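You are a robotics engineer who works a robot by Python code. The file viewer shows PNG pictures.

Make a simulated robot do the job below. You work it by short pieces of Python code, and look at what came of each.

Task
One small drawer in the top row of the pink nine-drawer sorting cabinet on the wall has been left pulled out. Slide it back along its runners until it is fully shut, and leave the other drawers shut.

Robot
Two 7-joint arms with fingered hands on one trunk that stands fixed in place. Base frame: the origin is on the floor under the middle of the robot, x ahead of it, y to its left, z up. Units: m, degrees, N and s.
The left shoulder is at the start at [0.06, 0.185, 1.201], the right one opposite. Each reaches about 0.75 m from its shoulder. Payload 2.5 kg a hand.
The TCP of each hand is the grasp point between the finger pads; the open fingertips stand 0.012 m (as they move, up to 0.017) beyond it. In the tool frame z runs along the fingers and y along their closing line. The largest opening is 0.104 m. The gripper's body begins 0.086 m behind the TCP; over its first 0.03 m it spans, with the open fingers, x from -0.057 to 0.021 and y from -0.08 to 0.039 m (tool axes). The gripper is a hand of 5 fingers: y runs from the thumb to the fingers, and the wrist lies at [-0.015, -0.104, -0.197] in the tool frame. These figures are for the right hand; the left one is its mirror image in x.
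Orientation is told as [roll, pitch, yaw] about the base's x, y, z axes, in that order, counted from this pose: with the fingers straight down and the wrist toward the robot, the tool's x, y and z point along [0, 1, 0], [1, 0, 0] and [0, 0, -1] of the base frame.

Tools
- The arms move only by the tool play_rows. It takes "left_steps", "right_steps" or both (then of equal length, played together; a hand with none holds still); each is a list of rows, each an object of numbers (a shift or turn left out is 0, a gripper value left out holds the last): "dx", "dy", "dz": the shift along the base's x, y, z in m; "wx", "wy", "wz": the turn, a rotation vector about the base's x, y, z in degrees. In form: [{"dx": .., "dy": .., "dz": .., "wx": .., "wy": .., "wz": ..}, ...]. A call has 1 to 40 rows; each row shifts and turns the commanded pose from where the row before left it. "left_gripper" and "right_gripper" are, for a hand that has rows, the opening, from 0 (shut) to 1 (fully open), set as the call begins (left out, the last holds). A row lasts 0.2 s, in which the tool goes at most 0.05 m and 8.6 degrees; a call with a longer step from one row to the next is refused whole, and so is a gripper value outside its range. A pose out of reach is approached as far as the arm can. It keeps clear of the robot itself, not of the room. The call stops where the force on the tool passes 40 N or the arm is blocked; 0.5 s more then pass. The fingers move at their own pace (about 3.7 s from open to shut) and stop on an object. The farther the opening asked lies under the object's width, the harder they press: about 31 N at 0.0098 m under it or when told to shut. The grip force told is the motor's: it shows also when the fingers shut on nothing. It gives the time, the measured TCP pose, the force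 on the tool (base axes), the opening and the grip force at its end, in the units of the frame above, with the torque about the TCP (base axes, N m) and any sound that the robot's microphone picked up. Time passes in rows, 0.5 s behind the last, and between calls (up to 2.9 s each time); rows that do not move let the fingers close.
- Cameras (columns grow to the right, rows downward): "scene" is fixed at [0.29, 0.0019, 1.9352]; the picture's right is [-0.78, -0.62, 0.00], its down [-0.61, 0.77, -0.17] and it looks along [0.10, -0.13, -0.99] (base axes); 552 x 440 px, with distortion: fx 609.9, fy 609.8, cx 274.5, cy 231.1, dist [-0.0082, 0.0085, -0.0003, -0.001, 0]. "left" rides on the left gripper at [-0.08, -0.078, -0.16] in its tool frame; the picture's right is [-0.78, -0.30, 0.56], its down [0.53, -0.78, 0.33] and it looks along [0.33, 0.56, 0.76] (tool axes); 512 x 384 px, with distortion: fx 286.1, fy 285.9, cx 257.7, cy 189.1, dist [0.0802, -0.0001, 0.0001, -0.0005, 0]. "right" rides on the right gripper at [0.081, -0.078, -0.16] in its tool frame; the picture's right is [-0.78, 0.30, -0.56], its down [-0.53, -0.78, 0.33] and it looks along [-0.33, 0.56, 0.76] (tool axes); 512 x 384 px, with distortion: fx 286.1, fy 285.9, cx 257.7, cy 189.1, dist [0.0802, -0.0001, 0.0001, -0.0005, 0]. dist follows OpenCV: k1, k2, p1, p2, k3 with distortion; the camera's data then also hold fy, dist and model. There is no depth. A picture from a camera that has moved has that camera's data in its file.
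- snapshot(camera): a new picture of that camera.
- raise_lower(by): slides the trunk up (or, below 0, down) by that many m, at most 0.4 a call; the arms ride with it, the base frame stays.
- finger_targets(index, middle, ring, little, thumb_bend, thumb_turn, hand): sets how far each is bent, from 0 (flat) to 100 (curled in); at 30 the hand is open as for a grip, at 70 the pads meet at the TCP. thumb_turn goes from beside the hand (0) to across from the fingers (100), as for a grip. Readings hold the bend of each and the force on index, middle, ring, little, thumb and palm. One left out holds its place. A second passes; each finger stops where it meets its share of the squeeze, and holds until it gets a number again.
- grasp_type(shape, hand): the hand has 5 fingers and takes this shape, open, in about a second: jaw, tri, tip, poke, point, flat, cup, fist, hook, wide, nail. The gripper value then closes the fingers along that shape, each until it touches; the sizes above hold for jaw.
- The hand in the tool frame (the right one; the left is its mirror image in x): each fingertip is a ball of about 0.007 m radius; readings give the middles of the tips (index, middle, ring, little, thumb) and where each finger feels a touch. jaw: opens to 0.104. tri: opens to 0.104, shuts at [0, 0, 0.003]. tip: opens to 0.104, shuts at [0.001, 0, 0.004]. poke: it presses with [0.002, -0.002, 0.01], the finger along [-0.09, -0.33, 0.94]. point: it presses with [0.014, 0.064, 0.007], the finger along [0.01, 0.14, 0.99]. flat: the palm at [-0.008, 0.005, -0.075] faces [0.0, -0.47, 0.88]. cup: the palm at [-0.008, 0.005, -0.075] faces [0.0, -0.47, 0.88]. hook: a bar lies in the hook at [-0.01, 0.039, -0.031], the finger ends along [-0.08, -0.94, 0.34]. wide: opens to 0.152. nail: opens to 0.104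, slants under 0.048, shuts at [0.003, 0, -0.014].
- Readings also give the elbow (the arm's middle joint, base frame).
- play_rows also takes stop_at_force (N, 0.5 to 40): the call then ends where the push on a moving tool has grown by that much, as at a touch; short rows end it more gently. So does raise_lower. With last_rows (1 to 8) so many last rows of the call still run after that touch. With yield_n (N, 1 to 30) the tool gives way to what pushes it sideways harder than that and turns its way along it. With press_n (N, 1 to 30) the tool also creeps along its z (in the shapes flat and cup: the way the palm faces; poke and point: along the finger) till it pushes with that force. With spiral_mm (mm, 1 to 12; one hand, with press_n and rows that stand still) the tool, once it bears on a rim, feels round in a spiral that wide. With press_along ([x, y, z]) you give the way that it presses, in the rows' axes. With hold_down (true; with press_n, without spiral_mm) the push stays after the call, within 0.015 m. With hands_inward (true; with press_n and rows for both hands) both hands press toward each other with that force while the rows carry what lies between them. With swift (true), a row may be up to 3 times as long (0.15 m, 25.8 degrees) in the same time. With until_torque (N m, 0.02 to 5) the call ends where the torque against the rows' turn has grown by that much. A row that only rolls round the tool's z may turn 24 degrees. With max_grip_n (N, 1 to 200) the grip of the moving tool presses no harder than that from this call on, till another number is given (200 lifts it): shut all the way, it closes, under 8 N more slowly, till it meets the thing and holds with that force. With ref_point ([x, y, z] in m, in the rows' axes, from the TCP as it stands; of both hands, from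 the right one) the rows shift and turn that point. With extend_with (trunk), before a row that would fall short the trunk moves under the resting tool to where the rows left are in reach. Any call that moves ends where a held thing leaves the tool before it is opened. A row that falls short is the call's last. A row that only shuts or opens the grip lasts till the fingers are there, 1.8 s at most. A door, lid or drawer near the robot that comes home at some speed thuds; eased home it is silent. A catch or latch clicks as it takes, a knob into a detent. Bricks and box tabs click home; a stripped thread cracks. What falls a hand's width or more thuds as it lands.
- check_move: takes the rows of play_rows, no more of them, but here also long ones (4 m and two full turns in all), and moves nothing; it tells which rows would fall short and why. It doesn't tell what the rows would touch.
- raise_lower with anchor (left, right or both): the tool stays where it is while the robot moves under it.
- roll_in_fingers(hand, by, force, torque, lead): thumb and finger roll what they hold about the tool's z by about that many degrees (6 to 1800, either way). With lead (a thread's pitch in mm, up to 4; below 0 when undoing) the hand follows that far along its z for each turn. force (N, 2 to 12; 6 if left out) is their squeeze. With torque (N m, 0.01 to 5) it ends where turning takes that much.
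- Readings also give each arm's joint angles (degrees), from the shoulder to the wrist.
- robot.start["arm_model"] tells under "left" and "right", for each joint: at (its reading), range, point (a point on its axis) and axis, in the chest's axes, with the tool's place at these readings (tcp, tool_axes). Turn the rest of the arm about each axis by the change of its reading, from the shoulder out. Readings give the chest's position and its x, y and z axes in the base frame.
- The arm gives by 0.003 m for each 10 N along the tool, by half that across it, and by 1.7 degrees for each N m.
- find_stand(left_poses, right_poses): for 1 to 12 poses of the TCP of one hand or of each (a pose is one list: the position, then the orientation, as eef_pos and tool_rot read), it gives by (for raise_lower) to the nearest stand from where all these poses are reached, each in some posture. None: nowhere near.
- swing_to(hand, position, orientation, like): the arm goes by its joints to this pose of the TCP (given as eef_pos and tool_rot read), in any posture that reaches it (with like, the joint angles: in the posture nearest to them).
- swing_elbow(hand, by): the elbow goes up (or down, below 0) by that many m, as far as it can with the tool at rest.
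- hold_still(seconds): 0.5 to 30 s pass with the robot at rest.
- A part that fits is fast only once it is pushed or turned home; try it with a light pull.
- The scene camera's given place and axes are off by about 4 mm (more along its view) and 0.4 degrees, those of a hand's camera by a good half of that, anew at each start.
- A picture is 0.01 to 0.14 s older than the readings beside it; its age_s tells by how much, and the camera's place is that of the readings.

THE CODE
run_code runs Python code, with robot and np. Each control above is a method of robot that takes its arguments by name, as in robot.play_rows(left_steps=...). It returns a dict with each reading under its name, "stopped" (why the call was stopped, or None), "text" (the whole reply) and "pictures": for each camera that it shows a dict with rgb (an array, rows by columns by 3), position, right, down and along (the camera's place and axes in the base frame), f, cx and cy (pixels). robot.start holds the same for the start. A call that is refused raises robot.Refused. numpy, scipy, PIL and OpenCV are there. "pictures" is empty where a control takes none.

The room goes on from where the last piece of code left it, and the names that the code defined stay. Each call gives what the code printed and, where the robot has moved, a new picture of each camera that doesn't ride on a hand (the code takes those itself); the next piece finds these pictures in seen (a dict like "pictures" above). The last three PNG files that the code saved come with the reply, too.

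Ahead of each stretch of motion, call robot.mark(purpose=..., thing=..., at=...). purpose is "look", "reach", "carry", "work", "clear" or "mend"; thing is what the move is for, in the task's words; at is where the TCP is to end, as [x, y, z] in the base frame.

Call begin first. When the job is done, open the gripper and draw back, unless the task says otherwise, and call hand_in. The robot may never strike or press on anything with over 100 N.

Request:
begin()

```text
The code runs in /workdir/runs/start0.
time: 0.0
left_eef_pos: [0.4005, 0.1133, 1.2835]
left_tool_rot: [-0.1, 0.1, 0.0]
left_wrist_force: [0.0, 0.3, -0.2]
left_wrist_torque: [0.01, -0.03, 0.02]
left_grip_width: 0.1035
left_grasp_force: 0.1
left_shape: jaw
left_bend: [30.0, 30.0, 30.0, 30.0, 30.0, 97.0]
left_finger forces: [0.0, 0.0, 0.1, 0.1, 0.1, 0.0]
left_fingertips: [[-0.0054, 0.0583, 0.0032], [0.0115, 0.0591, 0.004], [0.0281, 0.0598, -0.0008], [0.0432, 0.0572, -0.0184], [-0.0002, -0.0587, 0.0015]]
left_joint angles: [126.2, 37.4, -71.2, 99.4, -87.6, 108.1, -117.7]
left_elbow: [0.2376, 0.3361, 1.3398]
right_eef_pos: [0.2782, -0.167, 1.2884]
right_tool_rot: [0.1, 0.1, 0.0]
right_wrist_force: [-0.9, -0.3, -0.3]
right_wrist_torque: [-0.02, 0.0, 0.01]
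right_grip_width: 0.1036
right_grasp_force: 0.1
right_shape: jaw
right_bend: [30.0, 30.0, 30.0, 30.0, 30.0, 97.0]
right_finger forces: [0.0, 0.1, 0.0, 0.0, 0.0, 0.1]
right_fingertips: [[0.0057, 0.0584, 0.0029], [-0.0109, 0.0588, 0.0039], [-0.0277, 0.0591, -0.0002], [-0.0428, 0.0571, -0.0189], [0.0005, -0.0587, 0.002]]
right_joint angles: [144.8, 54.7, -73.0, 118.0, 115.4, -111.8, 69.9]
right_elbow: [0.1539, -0.3961, 1.3457]
trunk travel left (down, up): [-0.756, 0.094]
chest position: [0.0033, 0.0009, 1.2006]
chest axes: [[1.0, 0.0, -0.0028], [0.0, 1.0, 0.0004], [0.0028, -0.0004, 1.0]]
at 0 s; pictures: scene
```

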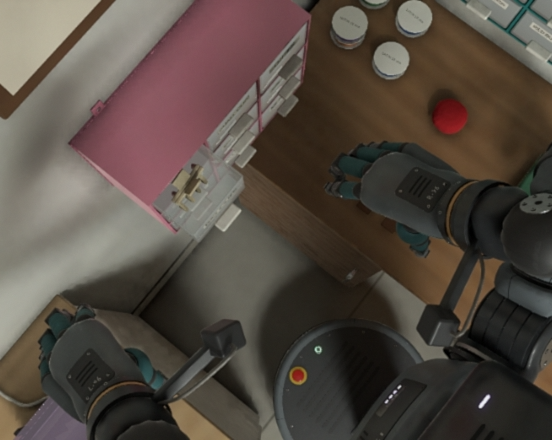

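```python
from PIL import Image
import json
print(robot.start.keys())
P={}
for c in ['scene','left','right']:
    r=robot.snapshot(camera=c)
    p=r['pictures'][c]; P[c]=p
    print(c,{k:v for k,v in p.items() if k!='rgb'})
    im=Image.fromarray(p['rgb']); im.resize((im.width*2,im.height*2),Image.LANCZOS).save(c+'0.png')
print(robot.start['arm_model'])
```

```text
dict_keys(['stopped', 'text', 'time', 'left_eef_pos', 'left_tool_rot', 'left_wrist_force', 'left_wrist_torque', 'left_grip_width', 'left_grasp_force', 'left_shape', 'left_bend', 'left_finger forces', 'left_fingertips', 'left_joint angles', 'left_elbow', 'right_eef_pos', 'right_tool_rot', 'right_wrist_force', 'right_wrist_torque', 'right_grip_width', 'right_grasp_force', 'right_shape', 'right_bend', 'right_finger forces', 'right_fingertips', 'right_joint angles', 'right_elbow', 'trunk travel left (down, up)', 'chest position', 'chest axes', 'pictures', 'arm_model'])
scene {'position': array([2.9000e-01, 1.9000e-03, 1.9352e+00]), 'right': array([-0.7816, -0.6238,  0.    ]), 'down': array([-0.615 ,  0.7705, -0.1674]), 'along': array([ 0.1044, -0.1308, -0.9859]), 'f': 609.9, 'cx': 274.5, 'cy': 231.1, 'fy': 609.8, 'dist': array([-0.0082,  0.0085, -0.0003, -0.001 ,  0.    ]), 'model': 'radial', 'age_s': 0.047}
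left {'position': array([0.3258, 0.0313, 1.4442]), 'right': array([-0.2958, -0.7756, -0.5574]), 'down': array([-0.7771,  0.5349, -0.3318]), 'along': array([ 0.5556,  0.335 , -0.761 ]), 'f': 286.1, 'cx': 257.7, 'cy': 189.1, 'fy': 285.9, 'dist': array([ 0.0802, -0.0001,  0.0001, -0.0005,  0.    ]), 'model': 'radial', 'age_s': 0.025}
right {'position': array([ 0.1992, -0.0872,  1.448 ]), 'right': array([ 0.2951, -0.7778,  0.5548]), 'down': array([-0.7779, -0.5328, -0.3331]), 'along': array([ 0.5547, -0.3333, -0.7623]), 'f': 286.1, 'cx': 257.7, 'cy': 189.1, 'fy': 285.9, 'dist': array([ 0.0802, -0.0001,  0.0001, -0.0005,  0.    ]), 'model': 'radial', 'age_s': 0.017}
{'left': {'at': [126.22, 37.4, -71.17, 99.44, -87.62, 108.14, -117.67], 'range': [[-66.0, 170.0], [-23.0, 147.0], [-147.0, 147.0], [2.0, 144.0], [-164.0, 164.0], [-115.0, 115.0], [-172.0, 172.0]], 'point': [[0.0567, 0.1252, 0.0001], [0.0567, 0.1854, 0.0001], [0.1085, 0.2346, 0.0382], [0.2348, 0.3344, 0.1393], [0.2616, 0.2753, 0.1926], [0.2898, 0.1294, 0.282], [0.3231, 0.1294, 0.2382]], 'axis': [[0.0, -1.0, 0.0004], [-0.5932, 0.0003, 0.8051], [-0.6396, -0.6075, -0.471], [0.7192, -0.2566, -0.6456], [-0.1627, 0.8412, -0.5156], [0.7047, 0.4649, 0.536], [-0.6056, 0.0006, 0.7957]], 'slides': [False, False, False, False, False, False, False], 'tcp': [0.3952, 0.1143, 0.0853], 'tool_axes': [[0.0, 1.0, -0.0008], [1.0, 0.0, 0.0048], [0.0048, -0.0008, -1.0]]}, 'right': {'at': [144.79, 54.7, -73.02, 118.02, 115.35, -111.82, 69.95], 'range': [[-66.0, 170.0], [-23.0, 147.0], [-147.0, 147.0], [2.0, 144.0], [-164.0, 164.0], [-115.0, 115.0], [-172.0, 172.0]], 'point': [[0.0567, -0.1244, 0.0002], [0.0567, -0.1846, 0.0002], [0.0835, -0.2507, 0.0385], [0.1504, -0.3938, 0.1441], [0.1606, -0.3319, 0.2], [0.1656, -0.1808, 0.2849], [0.1989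, -0.1808, 0.2411]], 'axis': [[0.0, -1.0, 0.0004], [0.8187, -0.0002, -0.5743], [0.3318, -0.816, 0.4733], [-0.9198, -0.1686, 0.3542], [0.0288, 0.8715, 0.4896], [0.7474, -0.344, 0.5684], [0.6055, 0.0006, -0.7959]], 'slides': [False, False, False, False, False, False, False], 'tcp': [0.271, -0.1656, 0.0881], 'tool_axes': [[0.0006, 1.0, 0.0011], [1.0, -0.0006, 0.0046], [0.0046, 0.0011, -1.0]]}}
at 0 s; pictures: scene0.png, left0.png, right0.png
```

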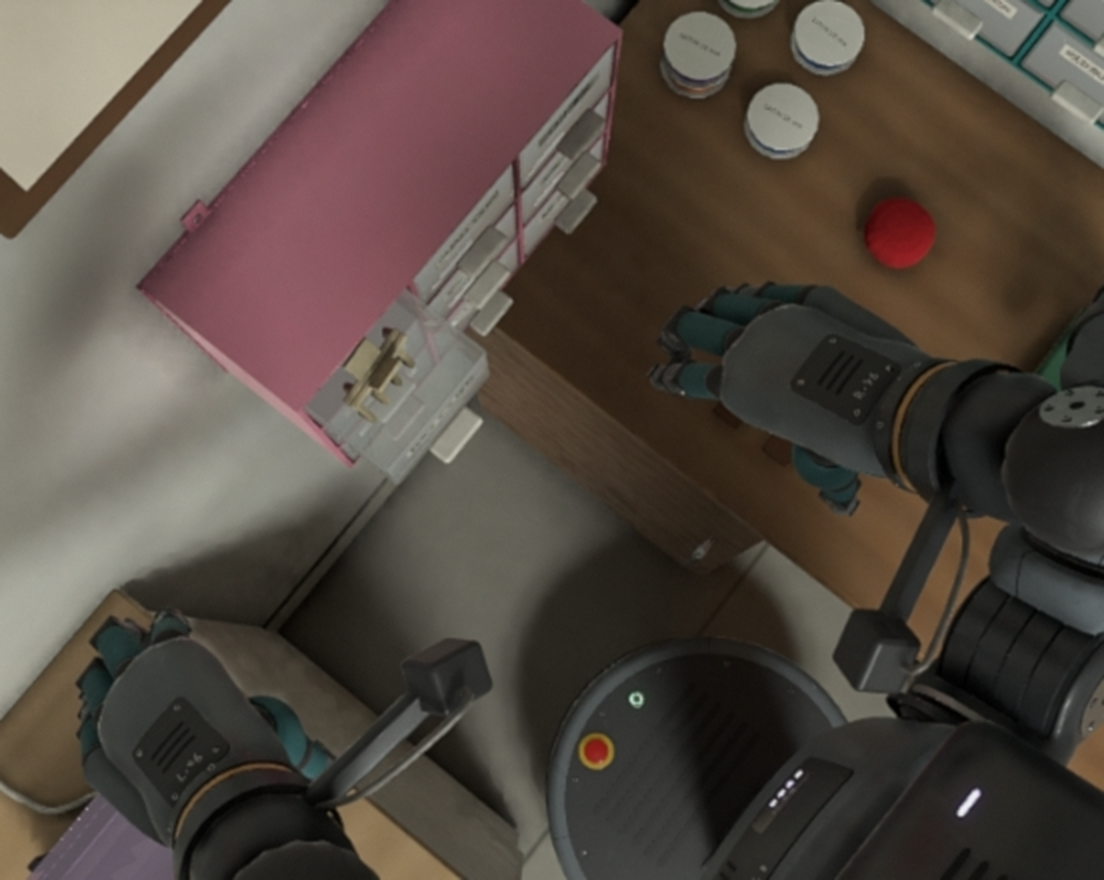

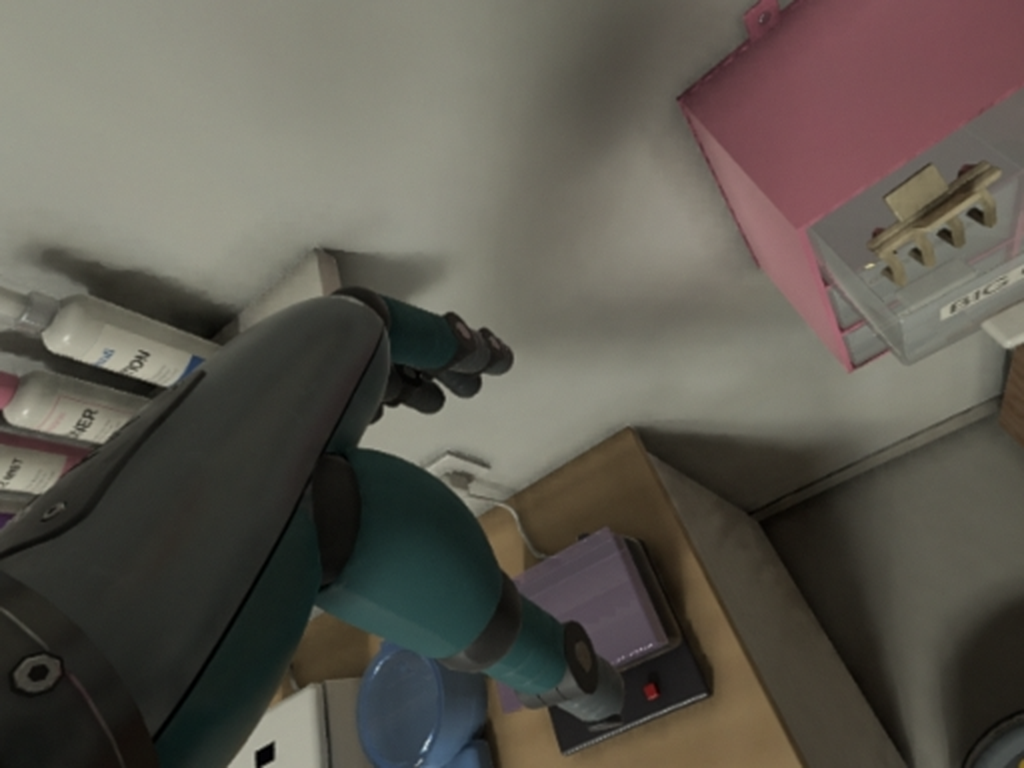

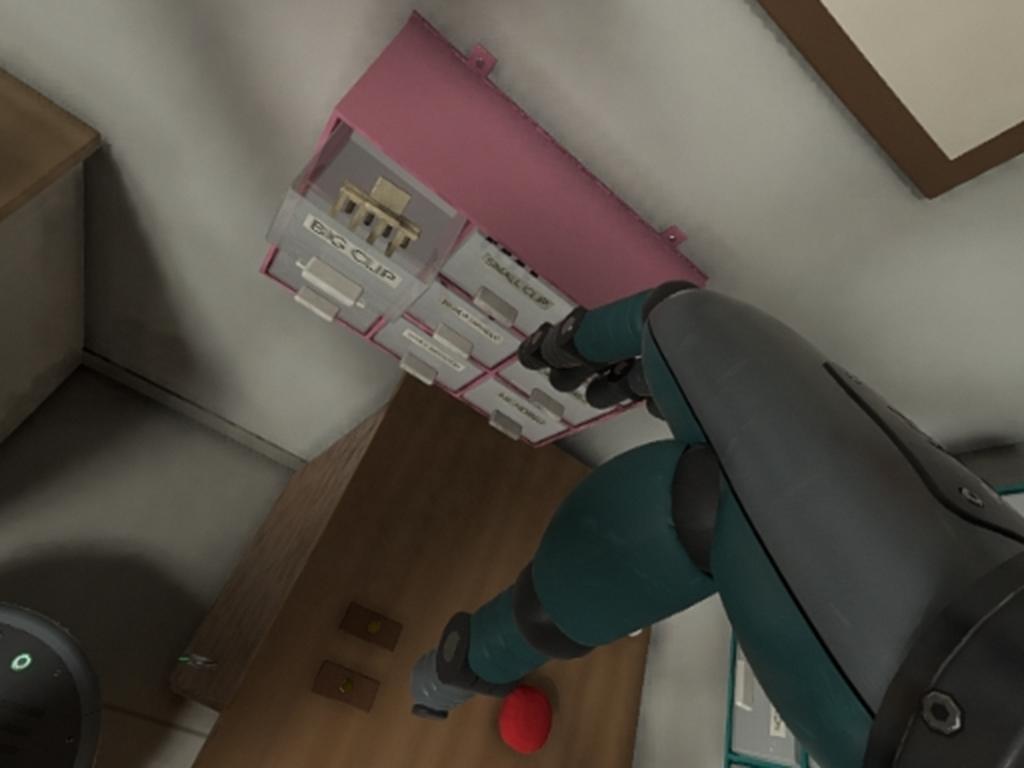

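```python
import cv2
from PIL import ImageDraw
def avg(c,n=6):
    ims=[robot.snapshot(camera=c)['pictures'][c] for _ in range(n)]
    p=dict(ims[0]); p['rgb']=np.mean([i['rgb'].astype(float) for i in ims],0).round().astype(np.uint8); return p
for c in P: P[c]=avg(c,4)
def crop(p,box,name,s=7,gain=1.3,pts=None):
    x0,y0,x1,y1=box
    a=np.clip(p['rgb'][y0:y1,x0:x1].astype(float)*gain,0,255).astype(np.uint8)
    im=Image.fromarray(a).resize(((x1-x0)*s,(y1-y0)*s),Image.BICUBIC)
    d=ImageDraw.Draw(im)
    for x in range((x0//10+1)*10,x1,10):
        X=(x-x0+.5)*s; d.line([X,0,X,8],fill='yellow'); d.text((X-8,10),str(x),fill='yellow')
    for y in range((y0//10+1)*10,y1,10):
        Y=(y-y0+.5)*s; d.line([0,Y,8,Y],fill='yellow'); d.text((10,Y-5),str(y),fill='yellow')
    if pts is not None:
        for (u,v) in pts:
            X=(u-x0+.5)*s;Y=(v-y0+.5)*s; d.ellipse([X-3,Y-3,X+3,Y+3],outline='lime')
    im.save(name)
crop(P['scene'],(130,120,270,260),'a.png')
crop(P['left'],(380,60,512,200),'b.png')
crop(P['right'],(120,40,260,180),'c.png')
```

```text
at 0 s; pictures: a.png, b.png, c.png
```

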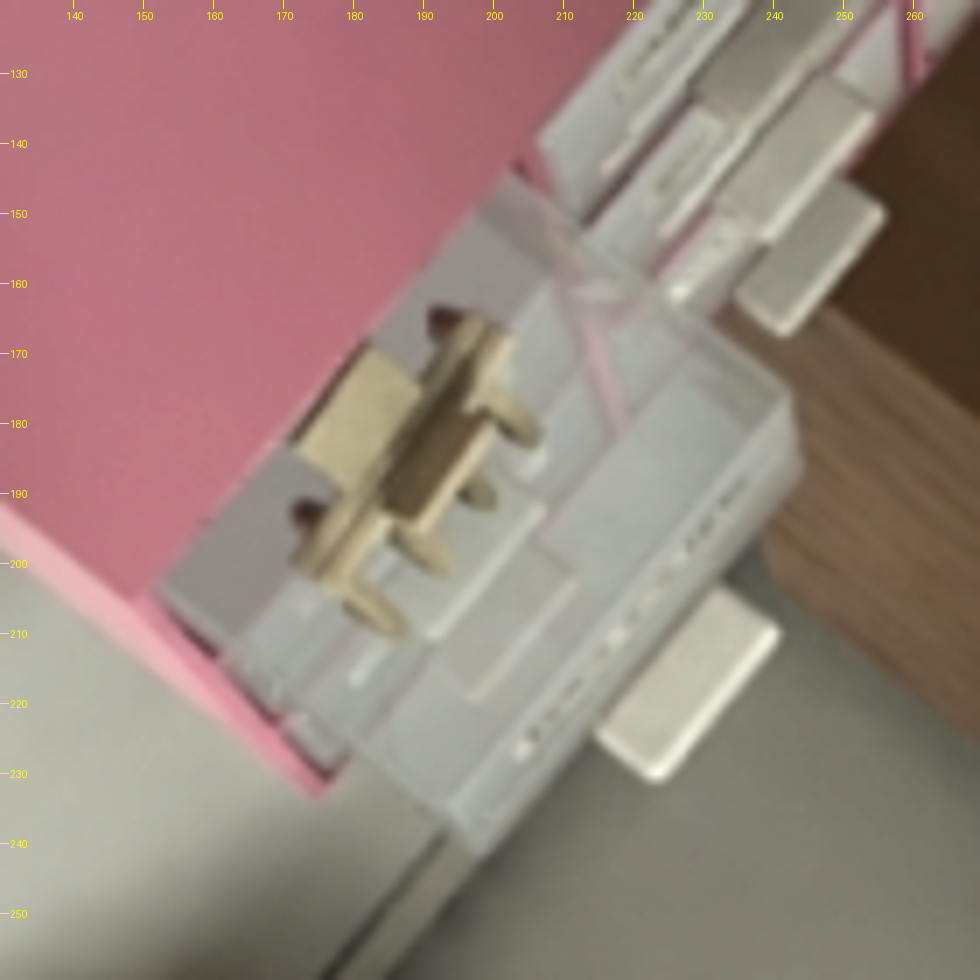

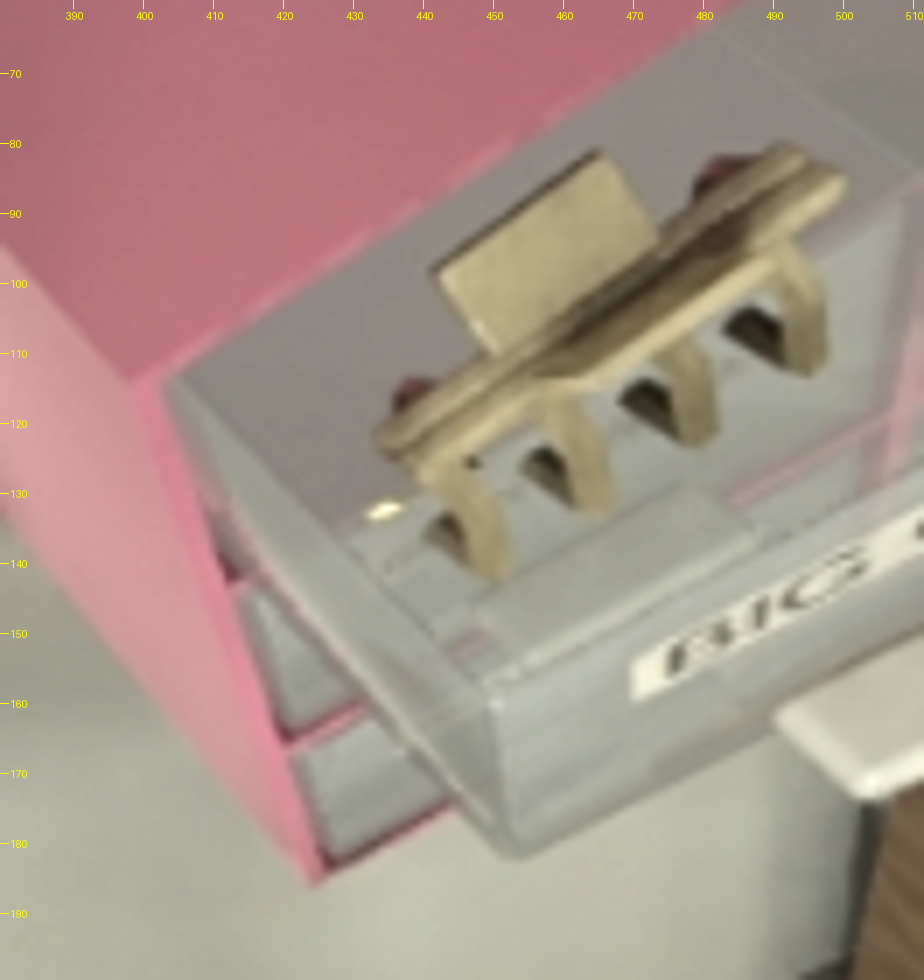

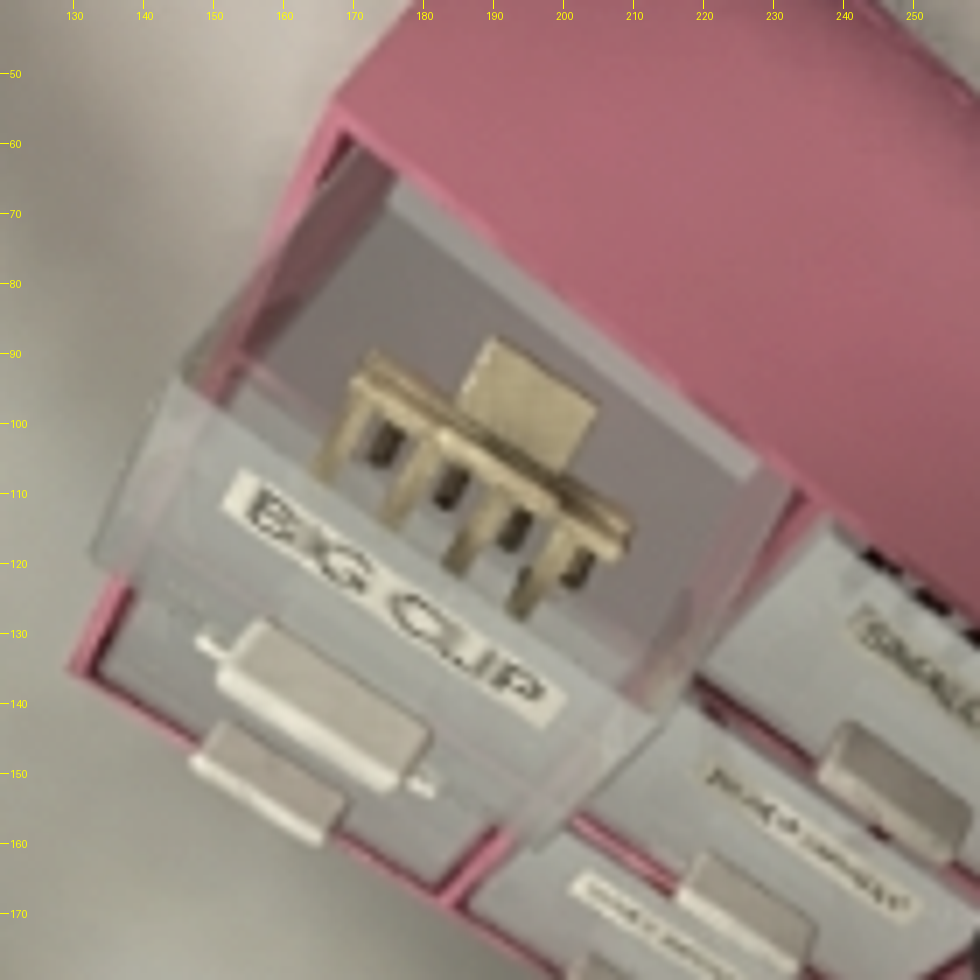

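```python
def K(p): return np.array([[p['f'],0,p['cx']],[0,p['fy'],p['cy']],[0,0,1.]])
def ray(p,uv):
    n=cv2.undistortPoints(np.array([[uv]],float),K(p),np.array(p['dist']))[0,0]
    d=n[0]*p['right']+n[1]*p['down']+p['along']; return np.array(p['position']),d/np.linalg.norm(d)
def proj(p,X):
    X=np.atleast_2d(X)-p['position']
    C=np.stack([X@p['right'],X@p['down'],X@p['along']],1)
    return cv2.projectPoints(C,np.zeros(3),np.zeros(3),K(p),np.array(p['dist']))[0][:,0]
def tri(obs,PP=None):
    PP=PP or P
    A=np.zeros((3,3));b=np.zeros(3)
    for c,uv in obs.items():
        o,d=ray(PP[c],uv);M=np.eye(3)-np.outer(d,d);A+=M;b+=M@o
    X=np.linalg.solve(A,b)
    return X,{c:np.round(proj(PP[c],X)[0]-uv,1).tolist() for c,uv in obs.items()}
def S(x,y): return (130+x/7-.5,120+y/7-.5)
def L(x,y): return (380+x/7-.5,60+y/7-.5)
def R(x,y): return (120+x/7-.5,40+y/7-.5)
def H(x,y): return (x/2-.5,y/2-.5)
F={
'cab top front left':dict(scene=S(136,600),left=L(130,385),right=R(335,98)),
'cab bottom front left':dict(scene=S(318,799),left=L(314,888),right=R(68,672)),
'cab top back left':dict(scene=H(137,287),left=H(678,98),right=H(415,10)),
'cab top front right':dict(scene=H(622,28),),
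'drw top front left':dict(scene=S(447,806),left=L(492,700),right=R(176,378)),
'drw bot front left':dict(scene=S(478,858),left=L(512,862),right=R(90,553)),
'drw top front right':dict(scene=S(790,392),right=R(655,722)),
'drw bot front right':dict(scene=S(805,468),right=R(535,853)),
'handle front left':dict(scene=S(655,778),left=L(866,787),right=R(218,677)),
'handle front right':dict(scene=S(778,630),right=R(398,781)),
'handle back left':dict(scene=S(597,733),left=L(775,710),right=R(258,618)),
'handle back right':dict(scene=S(720,586),right=R(433,732)),
'clip tab back left':dict(scene=S(293,442),left=L(436,272),right=R(492,338)),
'clip tab back right':dict(scene=S(371,345),left=L(602,153),right=R(598,408)),
'clip tab front left':dict(scene=S(410,528),left=L(577,386),right=R(440,435)),
'clip tab front right':dict(scene=S(492,428),left=L(777,258),right=R(556,505)),
'clip left end':dict(scene=S(305,575),left=L(390,450),right=R(362,368)),
'clip right end':dict(scene=S(498,325),left=L(825,160),right=R(628,540)),
}
T={}
for k,o in F.items():
    if len(o)>1:
        X,e=tri(o);T[k]=X;print(k,X.round(4),e)
```

```text
cab top front left [ 0.5272 -0.0261  1.1364] {'scene': [0.0, 0.6], 'left': [-0.2, -1.6], 'right': [-0.5, 0.6]}
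cab bottom front left [ 0.5298 -0.025   0.8962] {'scene': [0.7, 0.8], 'left': [-1.1, -1.1], 'right': [0.0, 0.4]}
cab top back left [ 0.6688 -0.0238  1.1393] {'scene': [0.1, -0.0], 'left': [-0.2, -0.6], 'right': [-0.4, 0.2]}
drw top front left [ 0.4571 -0.034   1.1248] {'scene': [0.7, 0.3], 'left': [-1.3, -1.5], 'right': [-0.6, 0.4]}
drw bot front left [ 0.4575 -0.0326  1.061 ] {'scene': [1.2, 0.6], 'left': [-2.0, -1.6], 'right': [-0.4, 0.4]}
drw top front right [ 0.4587 -0.1388  1.1232] {'scene': [-0.0, 0.0], 'right': [-0.0, -0.0]}
drw bot front right [ 0.4594 -0.1396  1.0577] {'scene': [0.1, -0.1], 'right': [-0.2, -0.1]}
handle front left [ 0.4359 -0.0669  1.083 ] {'scene': [1.2, 0.4], 'left': [-2.5, -0.9], 'right': [0.1, 0.1]}
handle front right [ 0.437  -0.1052  1.0856] {'scene': [0.0, -0.0], 'right': [-0.0, -0.0]}
handle back left [ 0.4509 -0.0662  1.0855] {'scene': [0.9, 0.4], 'left': [-1.8, -1.2], 'right': [-0.2, 0.2]}
handle back right [ 0.4521 -0.1054  1.0854] {'scene': [0.2, -0.3], 'right': [-0.3, -0.1]}
clip tab back left [ 0.5322 -0.0722  1.1065] {'scene': [0.7, 0.3], 'left': [-1.4, -0.5], 'right': [0.0, 0.3]}
clip tab back right [ 0.5325 -0.0972  1.109 ] {'scene': [0.7, -0.0], 'left': [-1.1, -0.5], 'right': [-0.3, 0.1]}
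clip tab front left [ 0.5033 -0.0742  1.1035] {'scene': [1.1, -0.1], 'left': [-1.8, -0.6], 'right': [-0.3, 0.1]}
clip tab front right [ 0.5023 -0.1002  1.1085] {'scene': [1.4, -0.3], 'left': [-2.1, -0.8], 'right': [-0.7, -0.0]}
clip left end [ 0.517  -0.0542  1.0908] {'scene': [0.8, 0.1], 'left': [-1.4, -0.3], 'right': [0.1, 0.2]}
clip right end [ 0.5185 -0.1182  1.0958] {'scene': [0.9, 0.0], 'left': [-1.7, -0.5], 'right': [-0.2, 0.1]}
at 0 s; pictures: none, as the robot has not moved
```

```python
def onz(p,uv,z):
    o,d=ray(p,uv);return o+d*(z-o[2])/d[2]
print(onz(P['scene'],H(622,28),1.137), onz(P['scene'],S(136,600),1.137),onz(P['scene'],H(137,287),1.137))
print(onz(P['right'],H(710,278),1.137),onz(P['right'],H(415,10),1.137),onz(P['right'],R(335,98),1.137),onz(P['right'],R(975,590),1.137))
crop(P['scene'],(190,0,330,180),'a.png',s=6)
crop(P['right'],(170,100,330,240),'c.png',s=6)
```

```text
[ 0.52937545 -0.37980277  1.137     ] [ 0.52760893 -0.02672388  1.137     ] [ 0.6699803  -0.02378333  1.137     ]
[ 0.67303073 -0.38744325  1.137     ] [ 0.67350048 -0.023623    1.137     ] [ 0.52809404 -0.02621162  1.137     ] [ 0.53219907 -0.18491464  1.137     ]
at 0 s; pictures: a.png, c.png
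```

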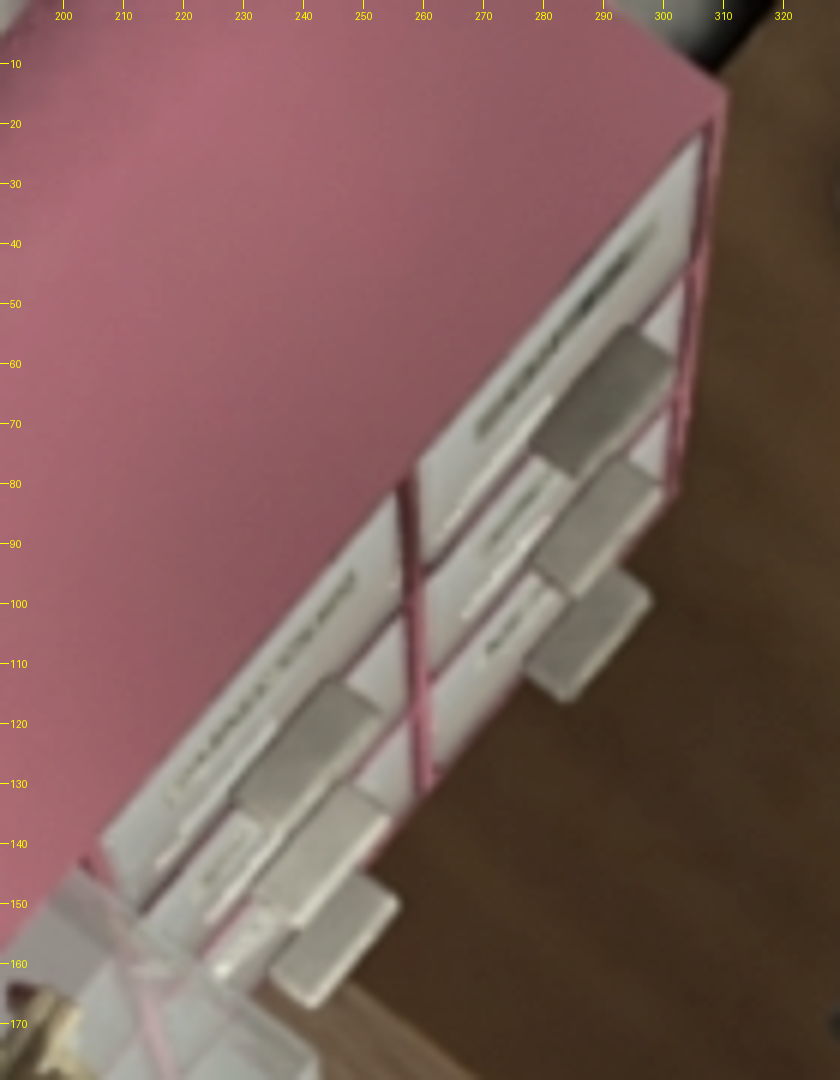

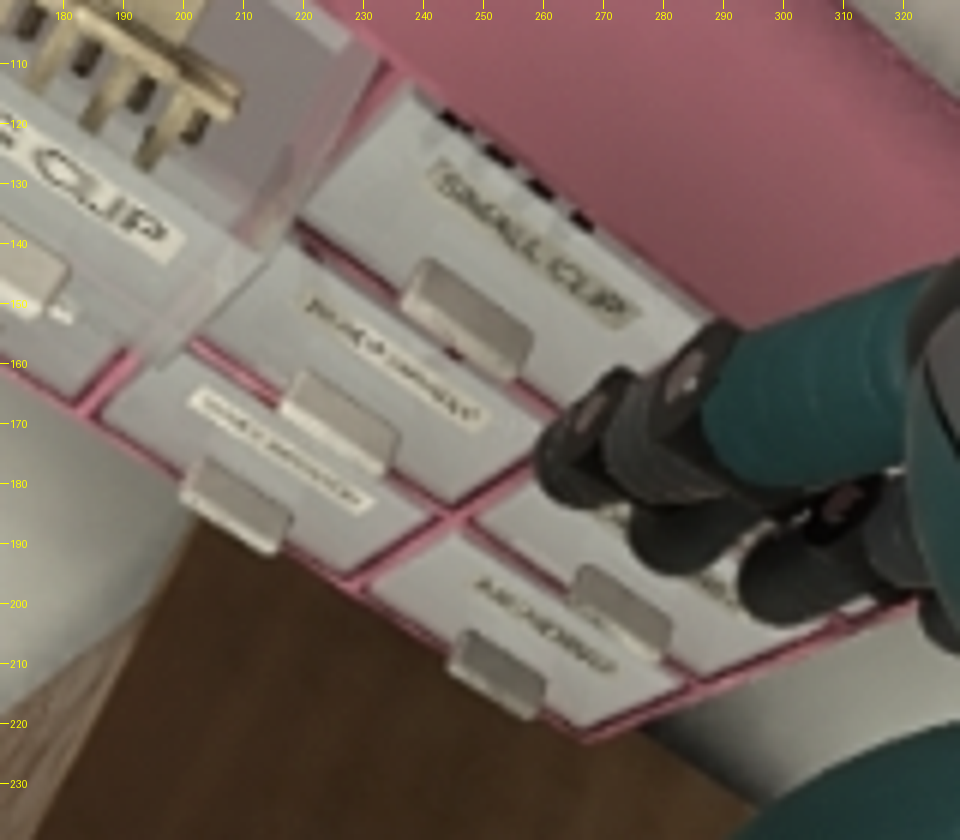

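```python
from scipy.spatial.transform import Rotation as Rot
def S2(x,y): return (190+x/6-.5,y/6-.5)
def R2(x,y): return (170+x/6-.5,100+y/6-.5)
for k,o in {'mid top handle back left':dict(scene=S2(232,793),right=R2(425,258)),
 'mid top handle back right':dict(scene=S2(330,678),right=R2(535,338)),
 'mid top handle front left':dict(scene=S2(272,828),right=R2(402,297)),
 'mid bot handle front left':dict(scene=S2(311,1004),right=R2(181,488)),
 'mid bot handle front right':dict(scene=S2(398,903),right=R2(277,547)),
 'mid drawer top left':dict(scene=S2(100,845),right=R2(408,95))}.items():
    X,e=tri(o);print(k,X.round(4),e)
R0=np.array([[0,1,0],[1,0,0],[0,0,-1.]]).T
def Rm(rpy): return Rot.from_euler('xyz',rpy,degrees=True)
def rows(p0,r0,p1,r1,n):
    d=(np.array(p1)-p0)/n; w=(Rm(r1)*Rm(r0).inv()).as_rotvec(degrees=True)/n
    return [dict(dx=d[0],dy=d[1],dz=d[2],wx=w[0],wy=w[1],wz=w[2]) for _ in range(n)]
st=robot.start
for hand,sg in (('right',1),('left',-1)):
  for pitch in (-55,-65,-75):
    for yaw in (0,15):
        r=[0,pitch,yaw*sg]; M=Rm(r).as_matrix()@R0
        tcp=np.array([0.43,-0.086,1.105])-M@np.array([0.014*sg,0.064,0.007])
        rr=rows(np.array(st[hand+'_eef_pos']),st[hand+'_tool_rot'],tcp,r,12)+[dict(dx=0.025)]*4
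        o=robot.check_move(**{hand+'_steps':rr})
        print(hand,r,tcp.round(3),(tcp+M@[-0.015*sg,-0.104,-0.197]).round(3),o['text'])
```

```text
mid top handle back left [ 0.5243 -0.1843  1.0844] {'scene': [0.3, -0.3], 'right': [-0.3, -0.2]}
mid top handle back right [ 0.5236 -0.2228  1.0856] {'scene': [0.9, -0.8], 'right': [-0.9, -0.6]}
mid top handle front left [ 0.5127 -0.1849  1.0782] {'scene': [0.3, -0.3], 'right': [-0.3, -0.2]}
mid bot handle front left [ 0.5102 -0.1836  0.9283] {'scene': [0.1, -0.1], 'right': [-0.1, -0.1]}
mid bot handle front right [ 0.5086 -0.2219  0.9321] {'scene': [0.3, -0.3], 'right': [-0.3, -0.2]}
mid drawer top left [ 0.5288 -0.1485  1.1261] {'scene': [1.1, -1.4], 'right': [-1.4, -0.9]}
right [0, -55, 0] [ 0.388 -0.1    1.057] [ 0.167 -0.115  1.084] right hand would fall short: row 4, 5, 6, 7, 8, 9, 10, 11, 12 (row 4: joint 4 at its end (1 is at the shoulder); short by 0.009 m and 2.0 degrees; another posture of the arm reaches the last pose; with extend_with the robot looks for a place from which the rows are in reach)
right fingertips at the last pose, as now bent (base frame): [[0.522, -0.093, 1.102], [0.523, -0.11, 1.102], [0.52, -0.127, 1.104], [0.503, -0.142, 1.114], [0.454, -0.099, 1.006]]
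right [0, -55, 15] [ 0.393 -0.111  1.057] [ 0.183 -0.182  1.084] right hand would fall short: row 4, 5, 6, 7, 8, 9, 10, 11, 12 (row 4: joint 4 at its end (1 is at the shoulder); short by 0.009 m and 2.0 degrees; another posture of the arm reaches the last pose; with extend_with the robot looks for a place from which the rows are in reach)
right fingertips at the last pose, as now bent (base frame): [[0.524, -0.095, 1.102], [0.529, -0.111, 1.102], [0.53, -0.128, 1.104], [0.518, -0.147, 1.114], [0.46, -0.118, 1.006]]
right [0, -65, 0] [ 0.397 -0.1    1.05 ] [ 0.174 -0.115  1.039] right hand would fall short: row 4, 5, 6, 7, 8, 9, 10, 11, 12 (row 4: joint 4 at its end (1 is at the shoulder); short by 0.018 m and 4.0 degrees; another posture of the arm reaches the last pose; with extend_with the robot looks for a place from which the rows are in reach)
right fingertips at the last pose, as now bent (base frame): [[0.523, -0.093, 1.1], [0.524, -0.11, 1.101], [0.52, -0.127, 1.102], [0.502, -0.142, 1.108], [0.472, -0.099, 0.994]]
right [0, -65, 15] [ 0.401 -0.108  1.05 ] [ 0.19  -0.18   1.039] right hand would fall short: row 4, 5, 6, 7, 8, 9, 10, 11, 12 (row 4: joint 4 at its end (1 is at the shoulder); short by 0.018 m and 4.0 degrees; another posture of the arm reaches the last pose; with extend_with the robot looks for a place from which the rows are in reach)
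right fingertips at the last pose, as now bent (base frame): [[0.525, -0.094, 1.1], [0.531, -0.111, 1.101], [0.532, -0.128, 1.102], [0.518, -0.147, 1.108], [0.478, -0.113, 0.994]]
right [0, -75, 0] [ 0.407 -0.1    1.045] [ 0.189 -0.115  0.996] right hand would fall short: row 4, 5, 6, 7, 8, 9, 10, 11, 12 (row 4: joint 4 at its end (1 is at the shoulder); short by 0.025 m and 6.0 degrees; another posture of the arm reaches the last pose; with extend_with the robot looks for a place from which the rows are in reach)
right fingertips at the last pose, as now bent (base frame): [[0.523, -0.093, 1.099], [0.524, -0.11, 1.1], [0.52, -0.127, 1.101], [0.501, -0.142, 1.104], [0.492, -0.099, 0.986]]
right [0, -75, 15] [ 0.411 -0.106  1.045] [ 0.205 -0.176  0.996] right hand would fall short: row 4, 5, 6, 7, 8, 9, 10, 11, 12 (row 4: joint 4 at its end (1 is at the shoulder); short by 0.025 m and 7.0 degrees; another posture of the arm reaches the last pose; with extend_with the robot looks for a place from which the rows are in reach)
right fingertips at the last pose, as now bent (base frame): [[0.526, -0.095, 1.099], [0.531, -0.111, 1.1], [0.532, -0.128, 1.101], [0.517, -0.147, 1.104], [0.497, -0.108, 0.986]]
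left [0, -55, 0] [ 0.388 -0.072  1.057] [ 0.167 -0.057  1.084] left hand would fall short: row 11, 12 (row 11: the arm would meet the robot's body; short by 0.006 m and 1.0 degrees; another posture of the arm reaches the last pose; with extend_with the robot looks for a place from which the rows are in reach)
left fingertips at the last pose, as now bent (base frame): [[0.523, -0.077, 1.103], [0.525, -0.06, 1.104], [0.522, -0.043, 1.107], [0.505, -0.028, 1.115], [0.456, -0.071, 1.008]]
left [0, -55, -15] [ 0.393 -0.061  1.057] [0.183 0.01  1.084] left hand would fall short: row 8, 9 (row 8: joint 4 at its end (1 is at the shoulder); short by 0.012 m and 3.0 degrees; another posture of the arm reaches the last pose; with extend_with the robot looks for a place from which the rows are in reach)
left fingertips at the last pose, as now bent (base frame): [[0.525, -0.076, 1.103], [0.531, -0.06, 1.104], [0.533, -0.043, 1.107], [0.52, -0.024, 1.115], [0.462, -0.053, 1.008]]
left [0, -65, 0] [ 0.397 -0.072  1.05 ] [ 0.174 -0.057  1.039] left hand would fall short: row 10, 11, 12 (row 10: the arm would meet the robot's body; short by 0.006 m and 1.0 degrees; another posture of the arm reaches the last pose; with extend_with the robot looks for a place from which the rows are in reach)
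left fingertips at the last pose, as now bent (base frame): [[0.524, -0.077, 1.102], [0.526, -0.06, 1.102], [0.523, -0.043, 1.105], [0.504, -0.028, 1.11], [0.474, -0.071, 0.996]]
left [0, -65, -15] [ 0.401 -0.064  1.05 ] [0.19  0.008 1.039] left hand would fall short: row 7, 8, 9, 10 (row 7: joint 4 at its end (1 is at the shoulder); short by 0.012 m and 3.0 degrees; another posture of the arm reaches the last pose; with extend_with the robot looks for a place from which the rows are in reach)
left fingertips at the last pose, as now bent (base frame): [[0.527, -0.077, 1.102], [0.532, -0.061, 1.102], [0.534, -0.043, 1.105], [0.52, -0.024, 1.11], [0.48, -0.058, 0.996]]
left [0, -75, 0] [ 0.407 -0.072  1.045] [ 0.189 -0.057  0.996] left hand would fall short: row 9, 10, 11, 12 (row 9: the arm would meet the robot's body; short by 0.004 m and 1.0 degrees; another posture of the arm reaches the last pose; with extend_with the robot looks for a place from which the rows are in reach)
left fingertips at the last pose, as now bent (base frame): [[0.525, -0.077, 1.101], [0.526, -0.06, 1.101], [0.522, -0.043, 1.103], [0.503, -0.028, 1.105], [0.494, -0.071, 0.988]]
left [0, -75, -15] [ 0.411 -0.066  1.045] [0.205 0.004 0.996] left hand would fall short: row 6, 7, 8, 9, 10, 11 (row 6: joint 4 at its end (1 is at the shoulder); short by 0.006 m and 2.0 degrees; another posture of the arm reaches the last pose; with extend_with the robot looks for a place from which the rows are in reach)
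left fingertips at the last pose, as now bent (base frame): [[0.527, -0.077, 1.101], [0.533, -0.06, 1.101], [0.534, -0.043, 1.103], [0.519, -0.024, 1.105], [0.499, -0.063, 0.988]]
at 0 s; pictures: scene
```

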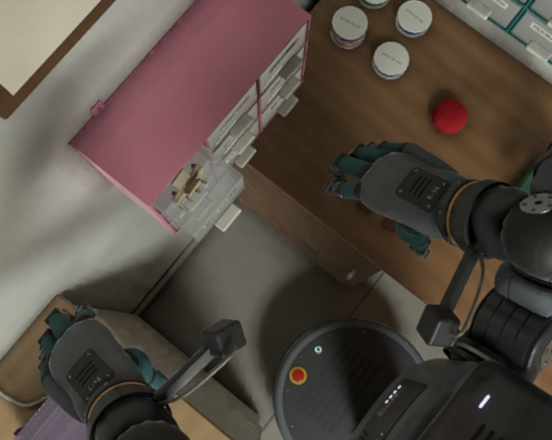

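```python
TIP=np.array([-0.014,0.064,0.007])
def to_rows(ps,rs):
    out=[]
    for i in range(1,len(ps)):
        d=ps[i]-ps[i-1]; w=(rs[i]*rs[i-1].inv()).as_rotvec(degrees=True)
        out.append(dict(dx=float(d[0]),dy=float(d[1]),dz=float(d[2]),wx=float(w[0]),wy=float(w[1]),wz=float(w[2])))
    return out
def plan(pitch,yaw,tip1,n=14,k=2.0):
    p0=np.array(st['left_eef_pos']); r0=np.array(st['left_tool_rot'])
    t0=p0+Rm(r0).as_matrix()@R0@TIP
    ps=[];rs=[];ts=[]
    for i in range(n+1):
        u=i/n; s=u*u*(3-2*u)
        r=[r0[0]*(1-s), r0[1]+(pitch-r0[1])*s, yaw*s**k]
        e=1-(1-s)**1.4
        t=t0+(np.array(tip1)-t0)*np.array([e,e,s])
        rs.append(Rm(r)); ps.append(t-Rm(r).as_matrix()@R0@TIP); ts.append(t)
    return ps,rs,ts
for pitch,yaw in ((-55,-6),(-55,-10),(-55,-14),(-50,-8),(-60,-10)):
    ps,rs,ts=plan(pitch,yaw,[0.43,-0.084,1.106])
    o=robot.check_move(left_steps=to_rows(ps,rs)+[dict(dx=0.026)]*4)
    print(pitch,yaw,ps[-1].round(3),o['text'])
print(np.round(ts,3))
```

```text
-55 -6 [ 0.389 -0.066  1.058] left hand would fall short: row 12, 13 (row 12: the arm would meet the robot's body; short by 0.006 m and 1.0 degrees; another posture of the arm reaches the last pose; with extend_with the robot looks for a place from which the rows are in reach)
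left fingertips at the last pose, as now bent (base frame): [[0.529, -0.075, 1.104], [0.532, -0.058, 1.104], [0.531, -0.041, 1.107], [0.515, -0.024, 1.116], [0.462, -0.062, 1.009]]
-55 -10 [ 0.391 -0.063  1.058] left hand would fall short: row 13 (row 13: the arm would meet the robot's body; short by 0.007 m and 2.0 degrees; another posture of the arm reaches the last pose; with extend_with the robot looks for a place from which the rows are in reach)
left fingertips at the last pose, as now bent (base frame): [[0.529, -0.074, 1.104], [0.533, -0.058, 1.104], [0.534, -0.041, 1.107], [0.519, -0.023, 1.116], [0.463, -0.057, 1.009]]
-55 -14 [ 0.392 -0.06   1.058] every row is in reach
left fingertips at the last pose, as now bent (base frame): [[0.53, -0.074, 1.104], [0.535, -0.058, 1.104], [0.537, -0.041, 1.107], [0.524, -0.022, 1.116], [0.466, -0.052, 1.009]]
-50 -8 [ 0.386 -0.064  1.061] every row is in reach
left fingertips at the last pose, as now bent (base frame): [[0.528, -0.075, 1.105], [0.532, -0.058, 1.105], [0.532, -0.041, 1.108], [0.518, -0.024, 1.118], [0.454, -0.058, 1.016]]
-60 -10 [ 0.395 -0.064  1.054] left hand would fall short: row 12, 13 (row 12: the arm would meet the robot's body; short by 0.014 m and 4.0 degrees; another posture of the arm reaches the last pose; with extend_with the robot looks for a place from which the rows are in reach)
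left fingertips at the last pose, as now bent (base frame): [[0.529, -0.074, 1.103], [0.534, -0.058, 1.104], [0.534, -0.04, 1.107], [0.519, -0.023, 1.114], [0.472, -0.058, 1.002]]
[[ 0.464  0.099  1.276]
 [ 0.464  0.096  1.274]
 [ 0.462  0.085  1.267]
 [ 0.459  0.07   1.256]
 [ 0.455  0.051  1.243]
 [ 0.451  0.029  1.227]
 [ 0.447  0.007  1.209]
 [ 0.443 -0.015  1.191]
 [ 0.439 -0.034  1.173]
 [ 0.436 -0.051  1.156]
 [ 0.434 -0.065  1.14 ]
 [ 0.432 -0.075  1.126]
 [ 0.431 -0.081  1.115]
 [ 0.43  -0.084  1.108]
 [ 0.43  -0.084  1.106]]
at 0 s; pictures: scene
```

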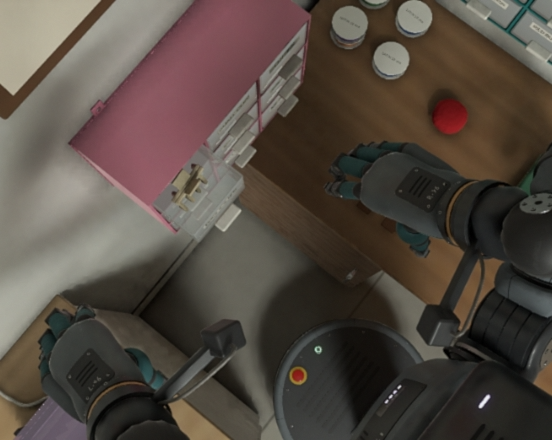

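```python
ps,rs,ts=plan(-50,-10,[0.433,-0.084,1.106])
rr=to_rows(ps,rs)
robot.mark(purpose="reach",thing="pulled-out drawer in the top row of the pink cabinet",at=[float(v) for v in ps[-1]])
o=robot.grasp_type(shape='point',hand='left')
print(o['left_fingertips'],o['left_eef_pos'],o['left_tool_rot'])
c=robot.check_move(left_steps=rr+[dict(dx=0.026)]*4); print(c['text'])
if 'every row is in reach' in c['text']:
    o=robot.play_rows(left_steps=rr); print(o['text'])
    Q={c:avg(c,2) for c in ('scene','left','right')}
    for c in Q:
        im=Image.fromarray(Q[c]['rgb']); im.resize((im.width*2,im.height*2),Image.LANCZOS).save(c+'1.png')
```

```text
[[-0.0145, 0.0606, 0.0022], [0.009, -0.0075, -0.0521], [0.0248, -0.0101, -0.0601], [0.0366, -0.011, -0.0614], [-0.0187, 0.0343, -0.0263]] [0.4004, 0.113, 1.2833] [-0.1, 0.2, 0.0]
every row is in reach
left fingertips at the last pose, as now bent (base frame): [[0.531, -0.082, 1.108], [0.451, -0.045, 1.089], [0.447, -0.028, 1.093], [0.447, -0.016, 1.093], [0.492, -0.08, 1.106]]
time: 5.5
left_eef_pos: [0.3915, -0.0644, 1.0629]
left_tool_rot: [0.1, -49.9, -10.2]
left_wrist_force: [-0.7, 0.2, 0.2]
left_wrist_torque: [0.0, 0.01, 0.01]
left_grip_width: 0.0957
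left_grasp_force: 0.1
left_shape: point
left_bend: [29.0, 100.0, 100.0, 100.0, 99.0, 87.0]
left_finger forces: [0.1, 0.0, 0.1, 0.0, 0.1, 0.0]
left_fingertips: [[-0.0138, 0.0619, -0.0005], [0.0087, -0.0068, -0.0582], [0.025, -0.0091, -0.0615], [0.0372, -0.0102, -0.0667], [-0.018, 0.0311, -0.0269]]
left_joint angles: [114.8, -13.2, -127.2, 133.8, -154.9, 115.6, -33.0]
left_elbow: [0.3014, 0.1063, 1.301]
right_eef_pos: [0.2777, -0.1682, 1.2865]
right_tool_rot: [0.2, 0.1, 0.0]
right_wrist_force: [-0.9, 0.3, -0.3]
right_wrist_torque: [-0.01, -0.03, 0.0]
right_grip_width: 0.1036
right_grasp_force: 0.0
right_shape: jaw
right_bend: [30.0, 30.0, 30.0, 30.0, 30.0, 97.0]
right_finger forces: [0.0, 0.1, 0.0, 0.0, 0.0, 0.0]
right_fingertips: [[0.0057, 0.0584, 0.0029], [-0.0109, 0.0588, 0.0039], [-0.0277, 0.0591, -0.0002], [-0.0428, 0.0571, -0.0189], [0.0005, -0.0587, 0.002]]
right_joint angles: [144.7, 54.7, -73.1, 118.2, 115.4, -111.7, 70.1]
right_elbow: [0.1532, -0.3942, 1.3441]
left joints allow a turn about the tool's z of: [20.0, 0.0]
trunk travel left (down, up): [-0.756, 0.094]
chest position: [0.0022, -0.0019, 1.2017]
chest axes: [[1.0, 0.0, -0.0025], [0.0, 1.0, 0.0017], [0.0025, -0.0017, 1.0]]
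at 6 s; pictures: scene, scene1.png, left1.png, right1.png
```

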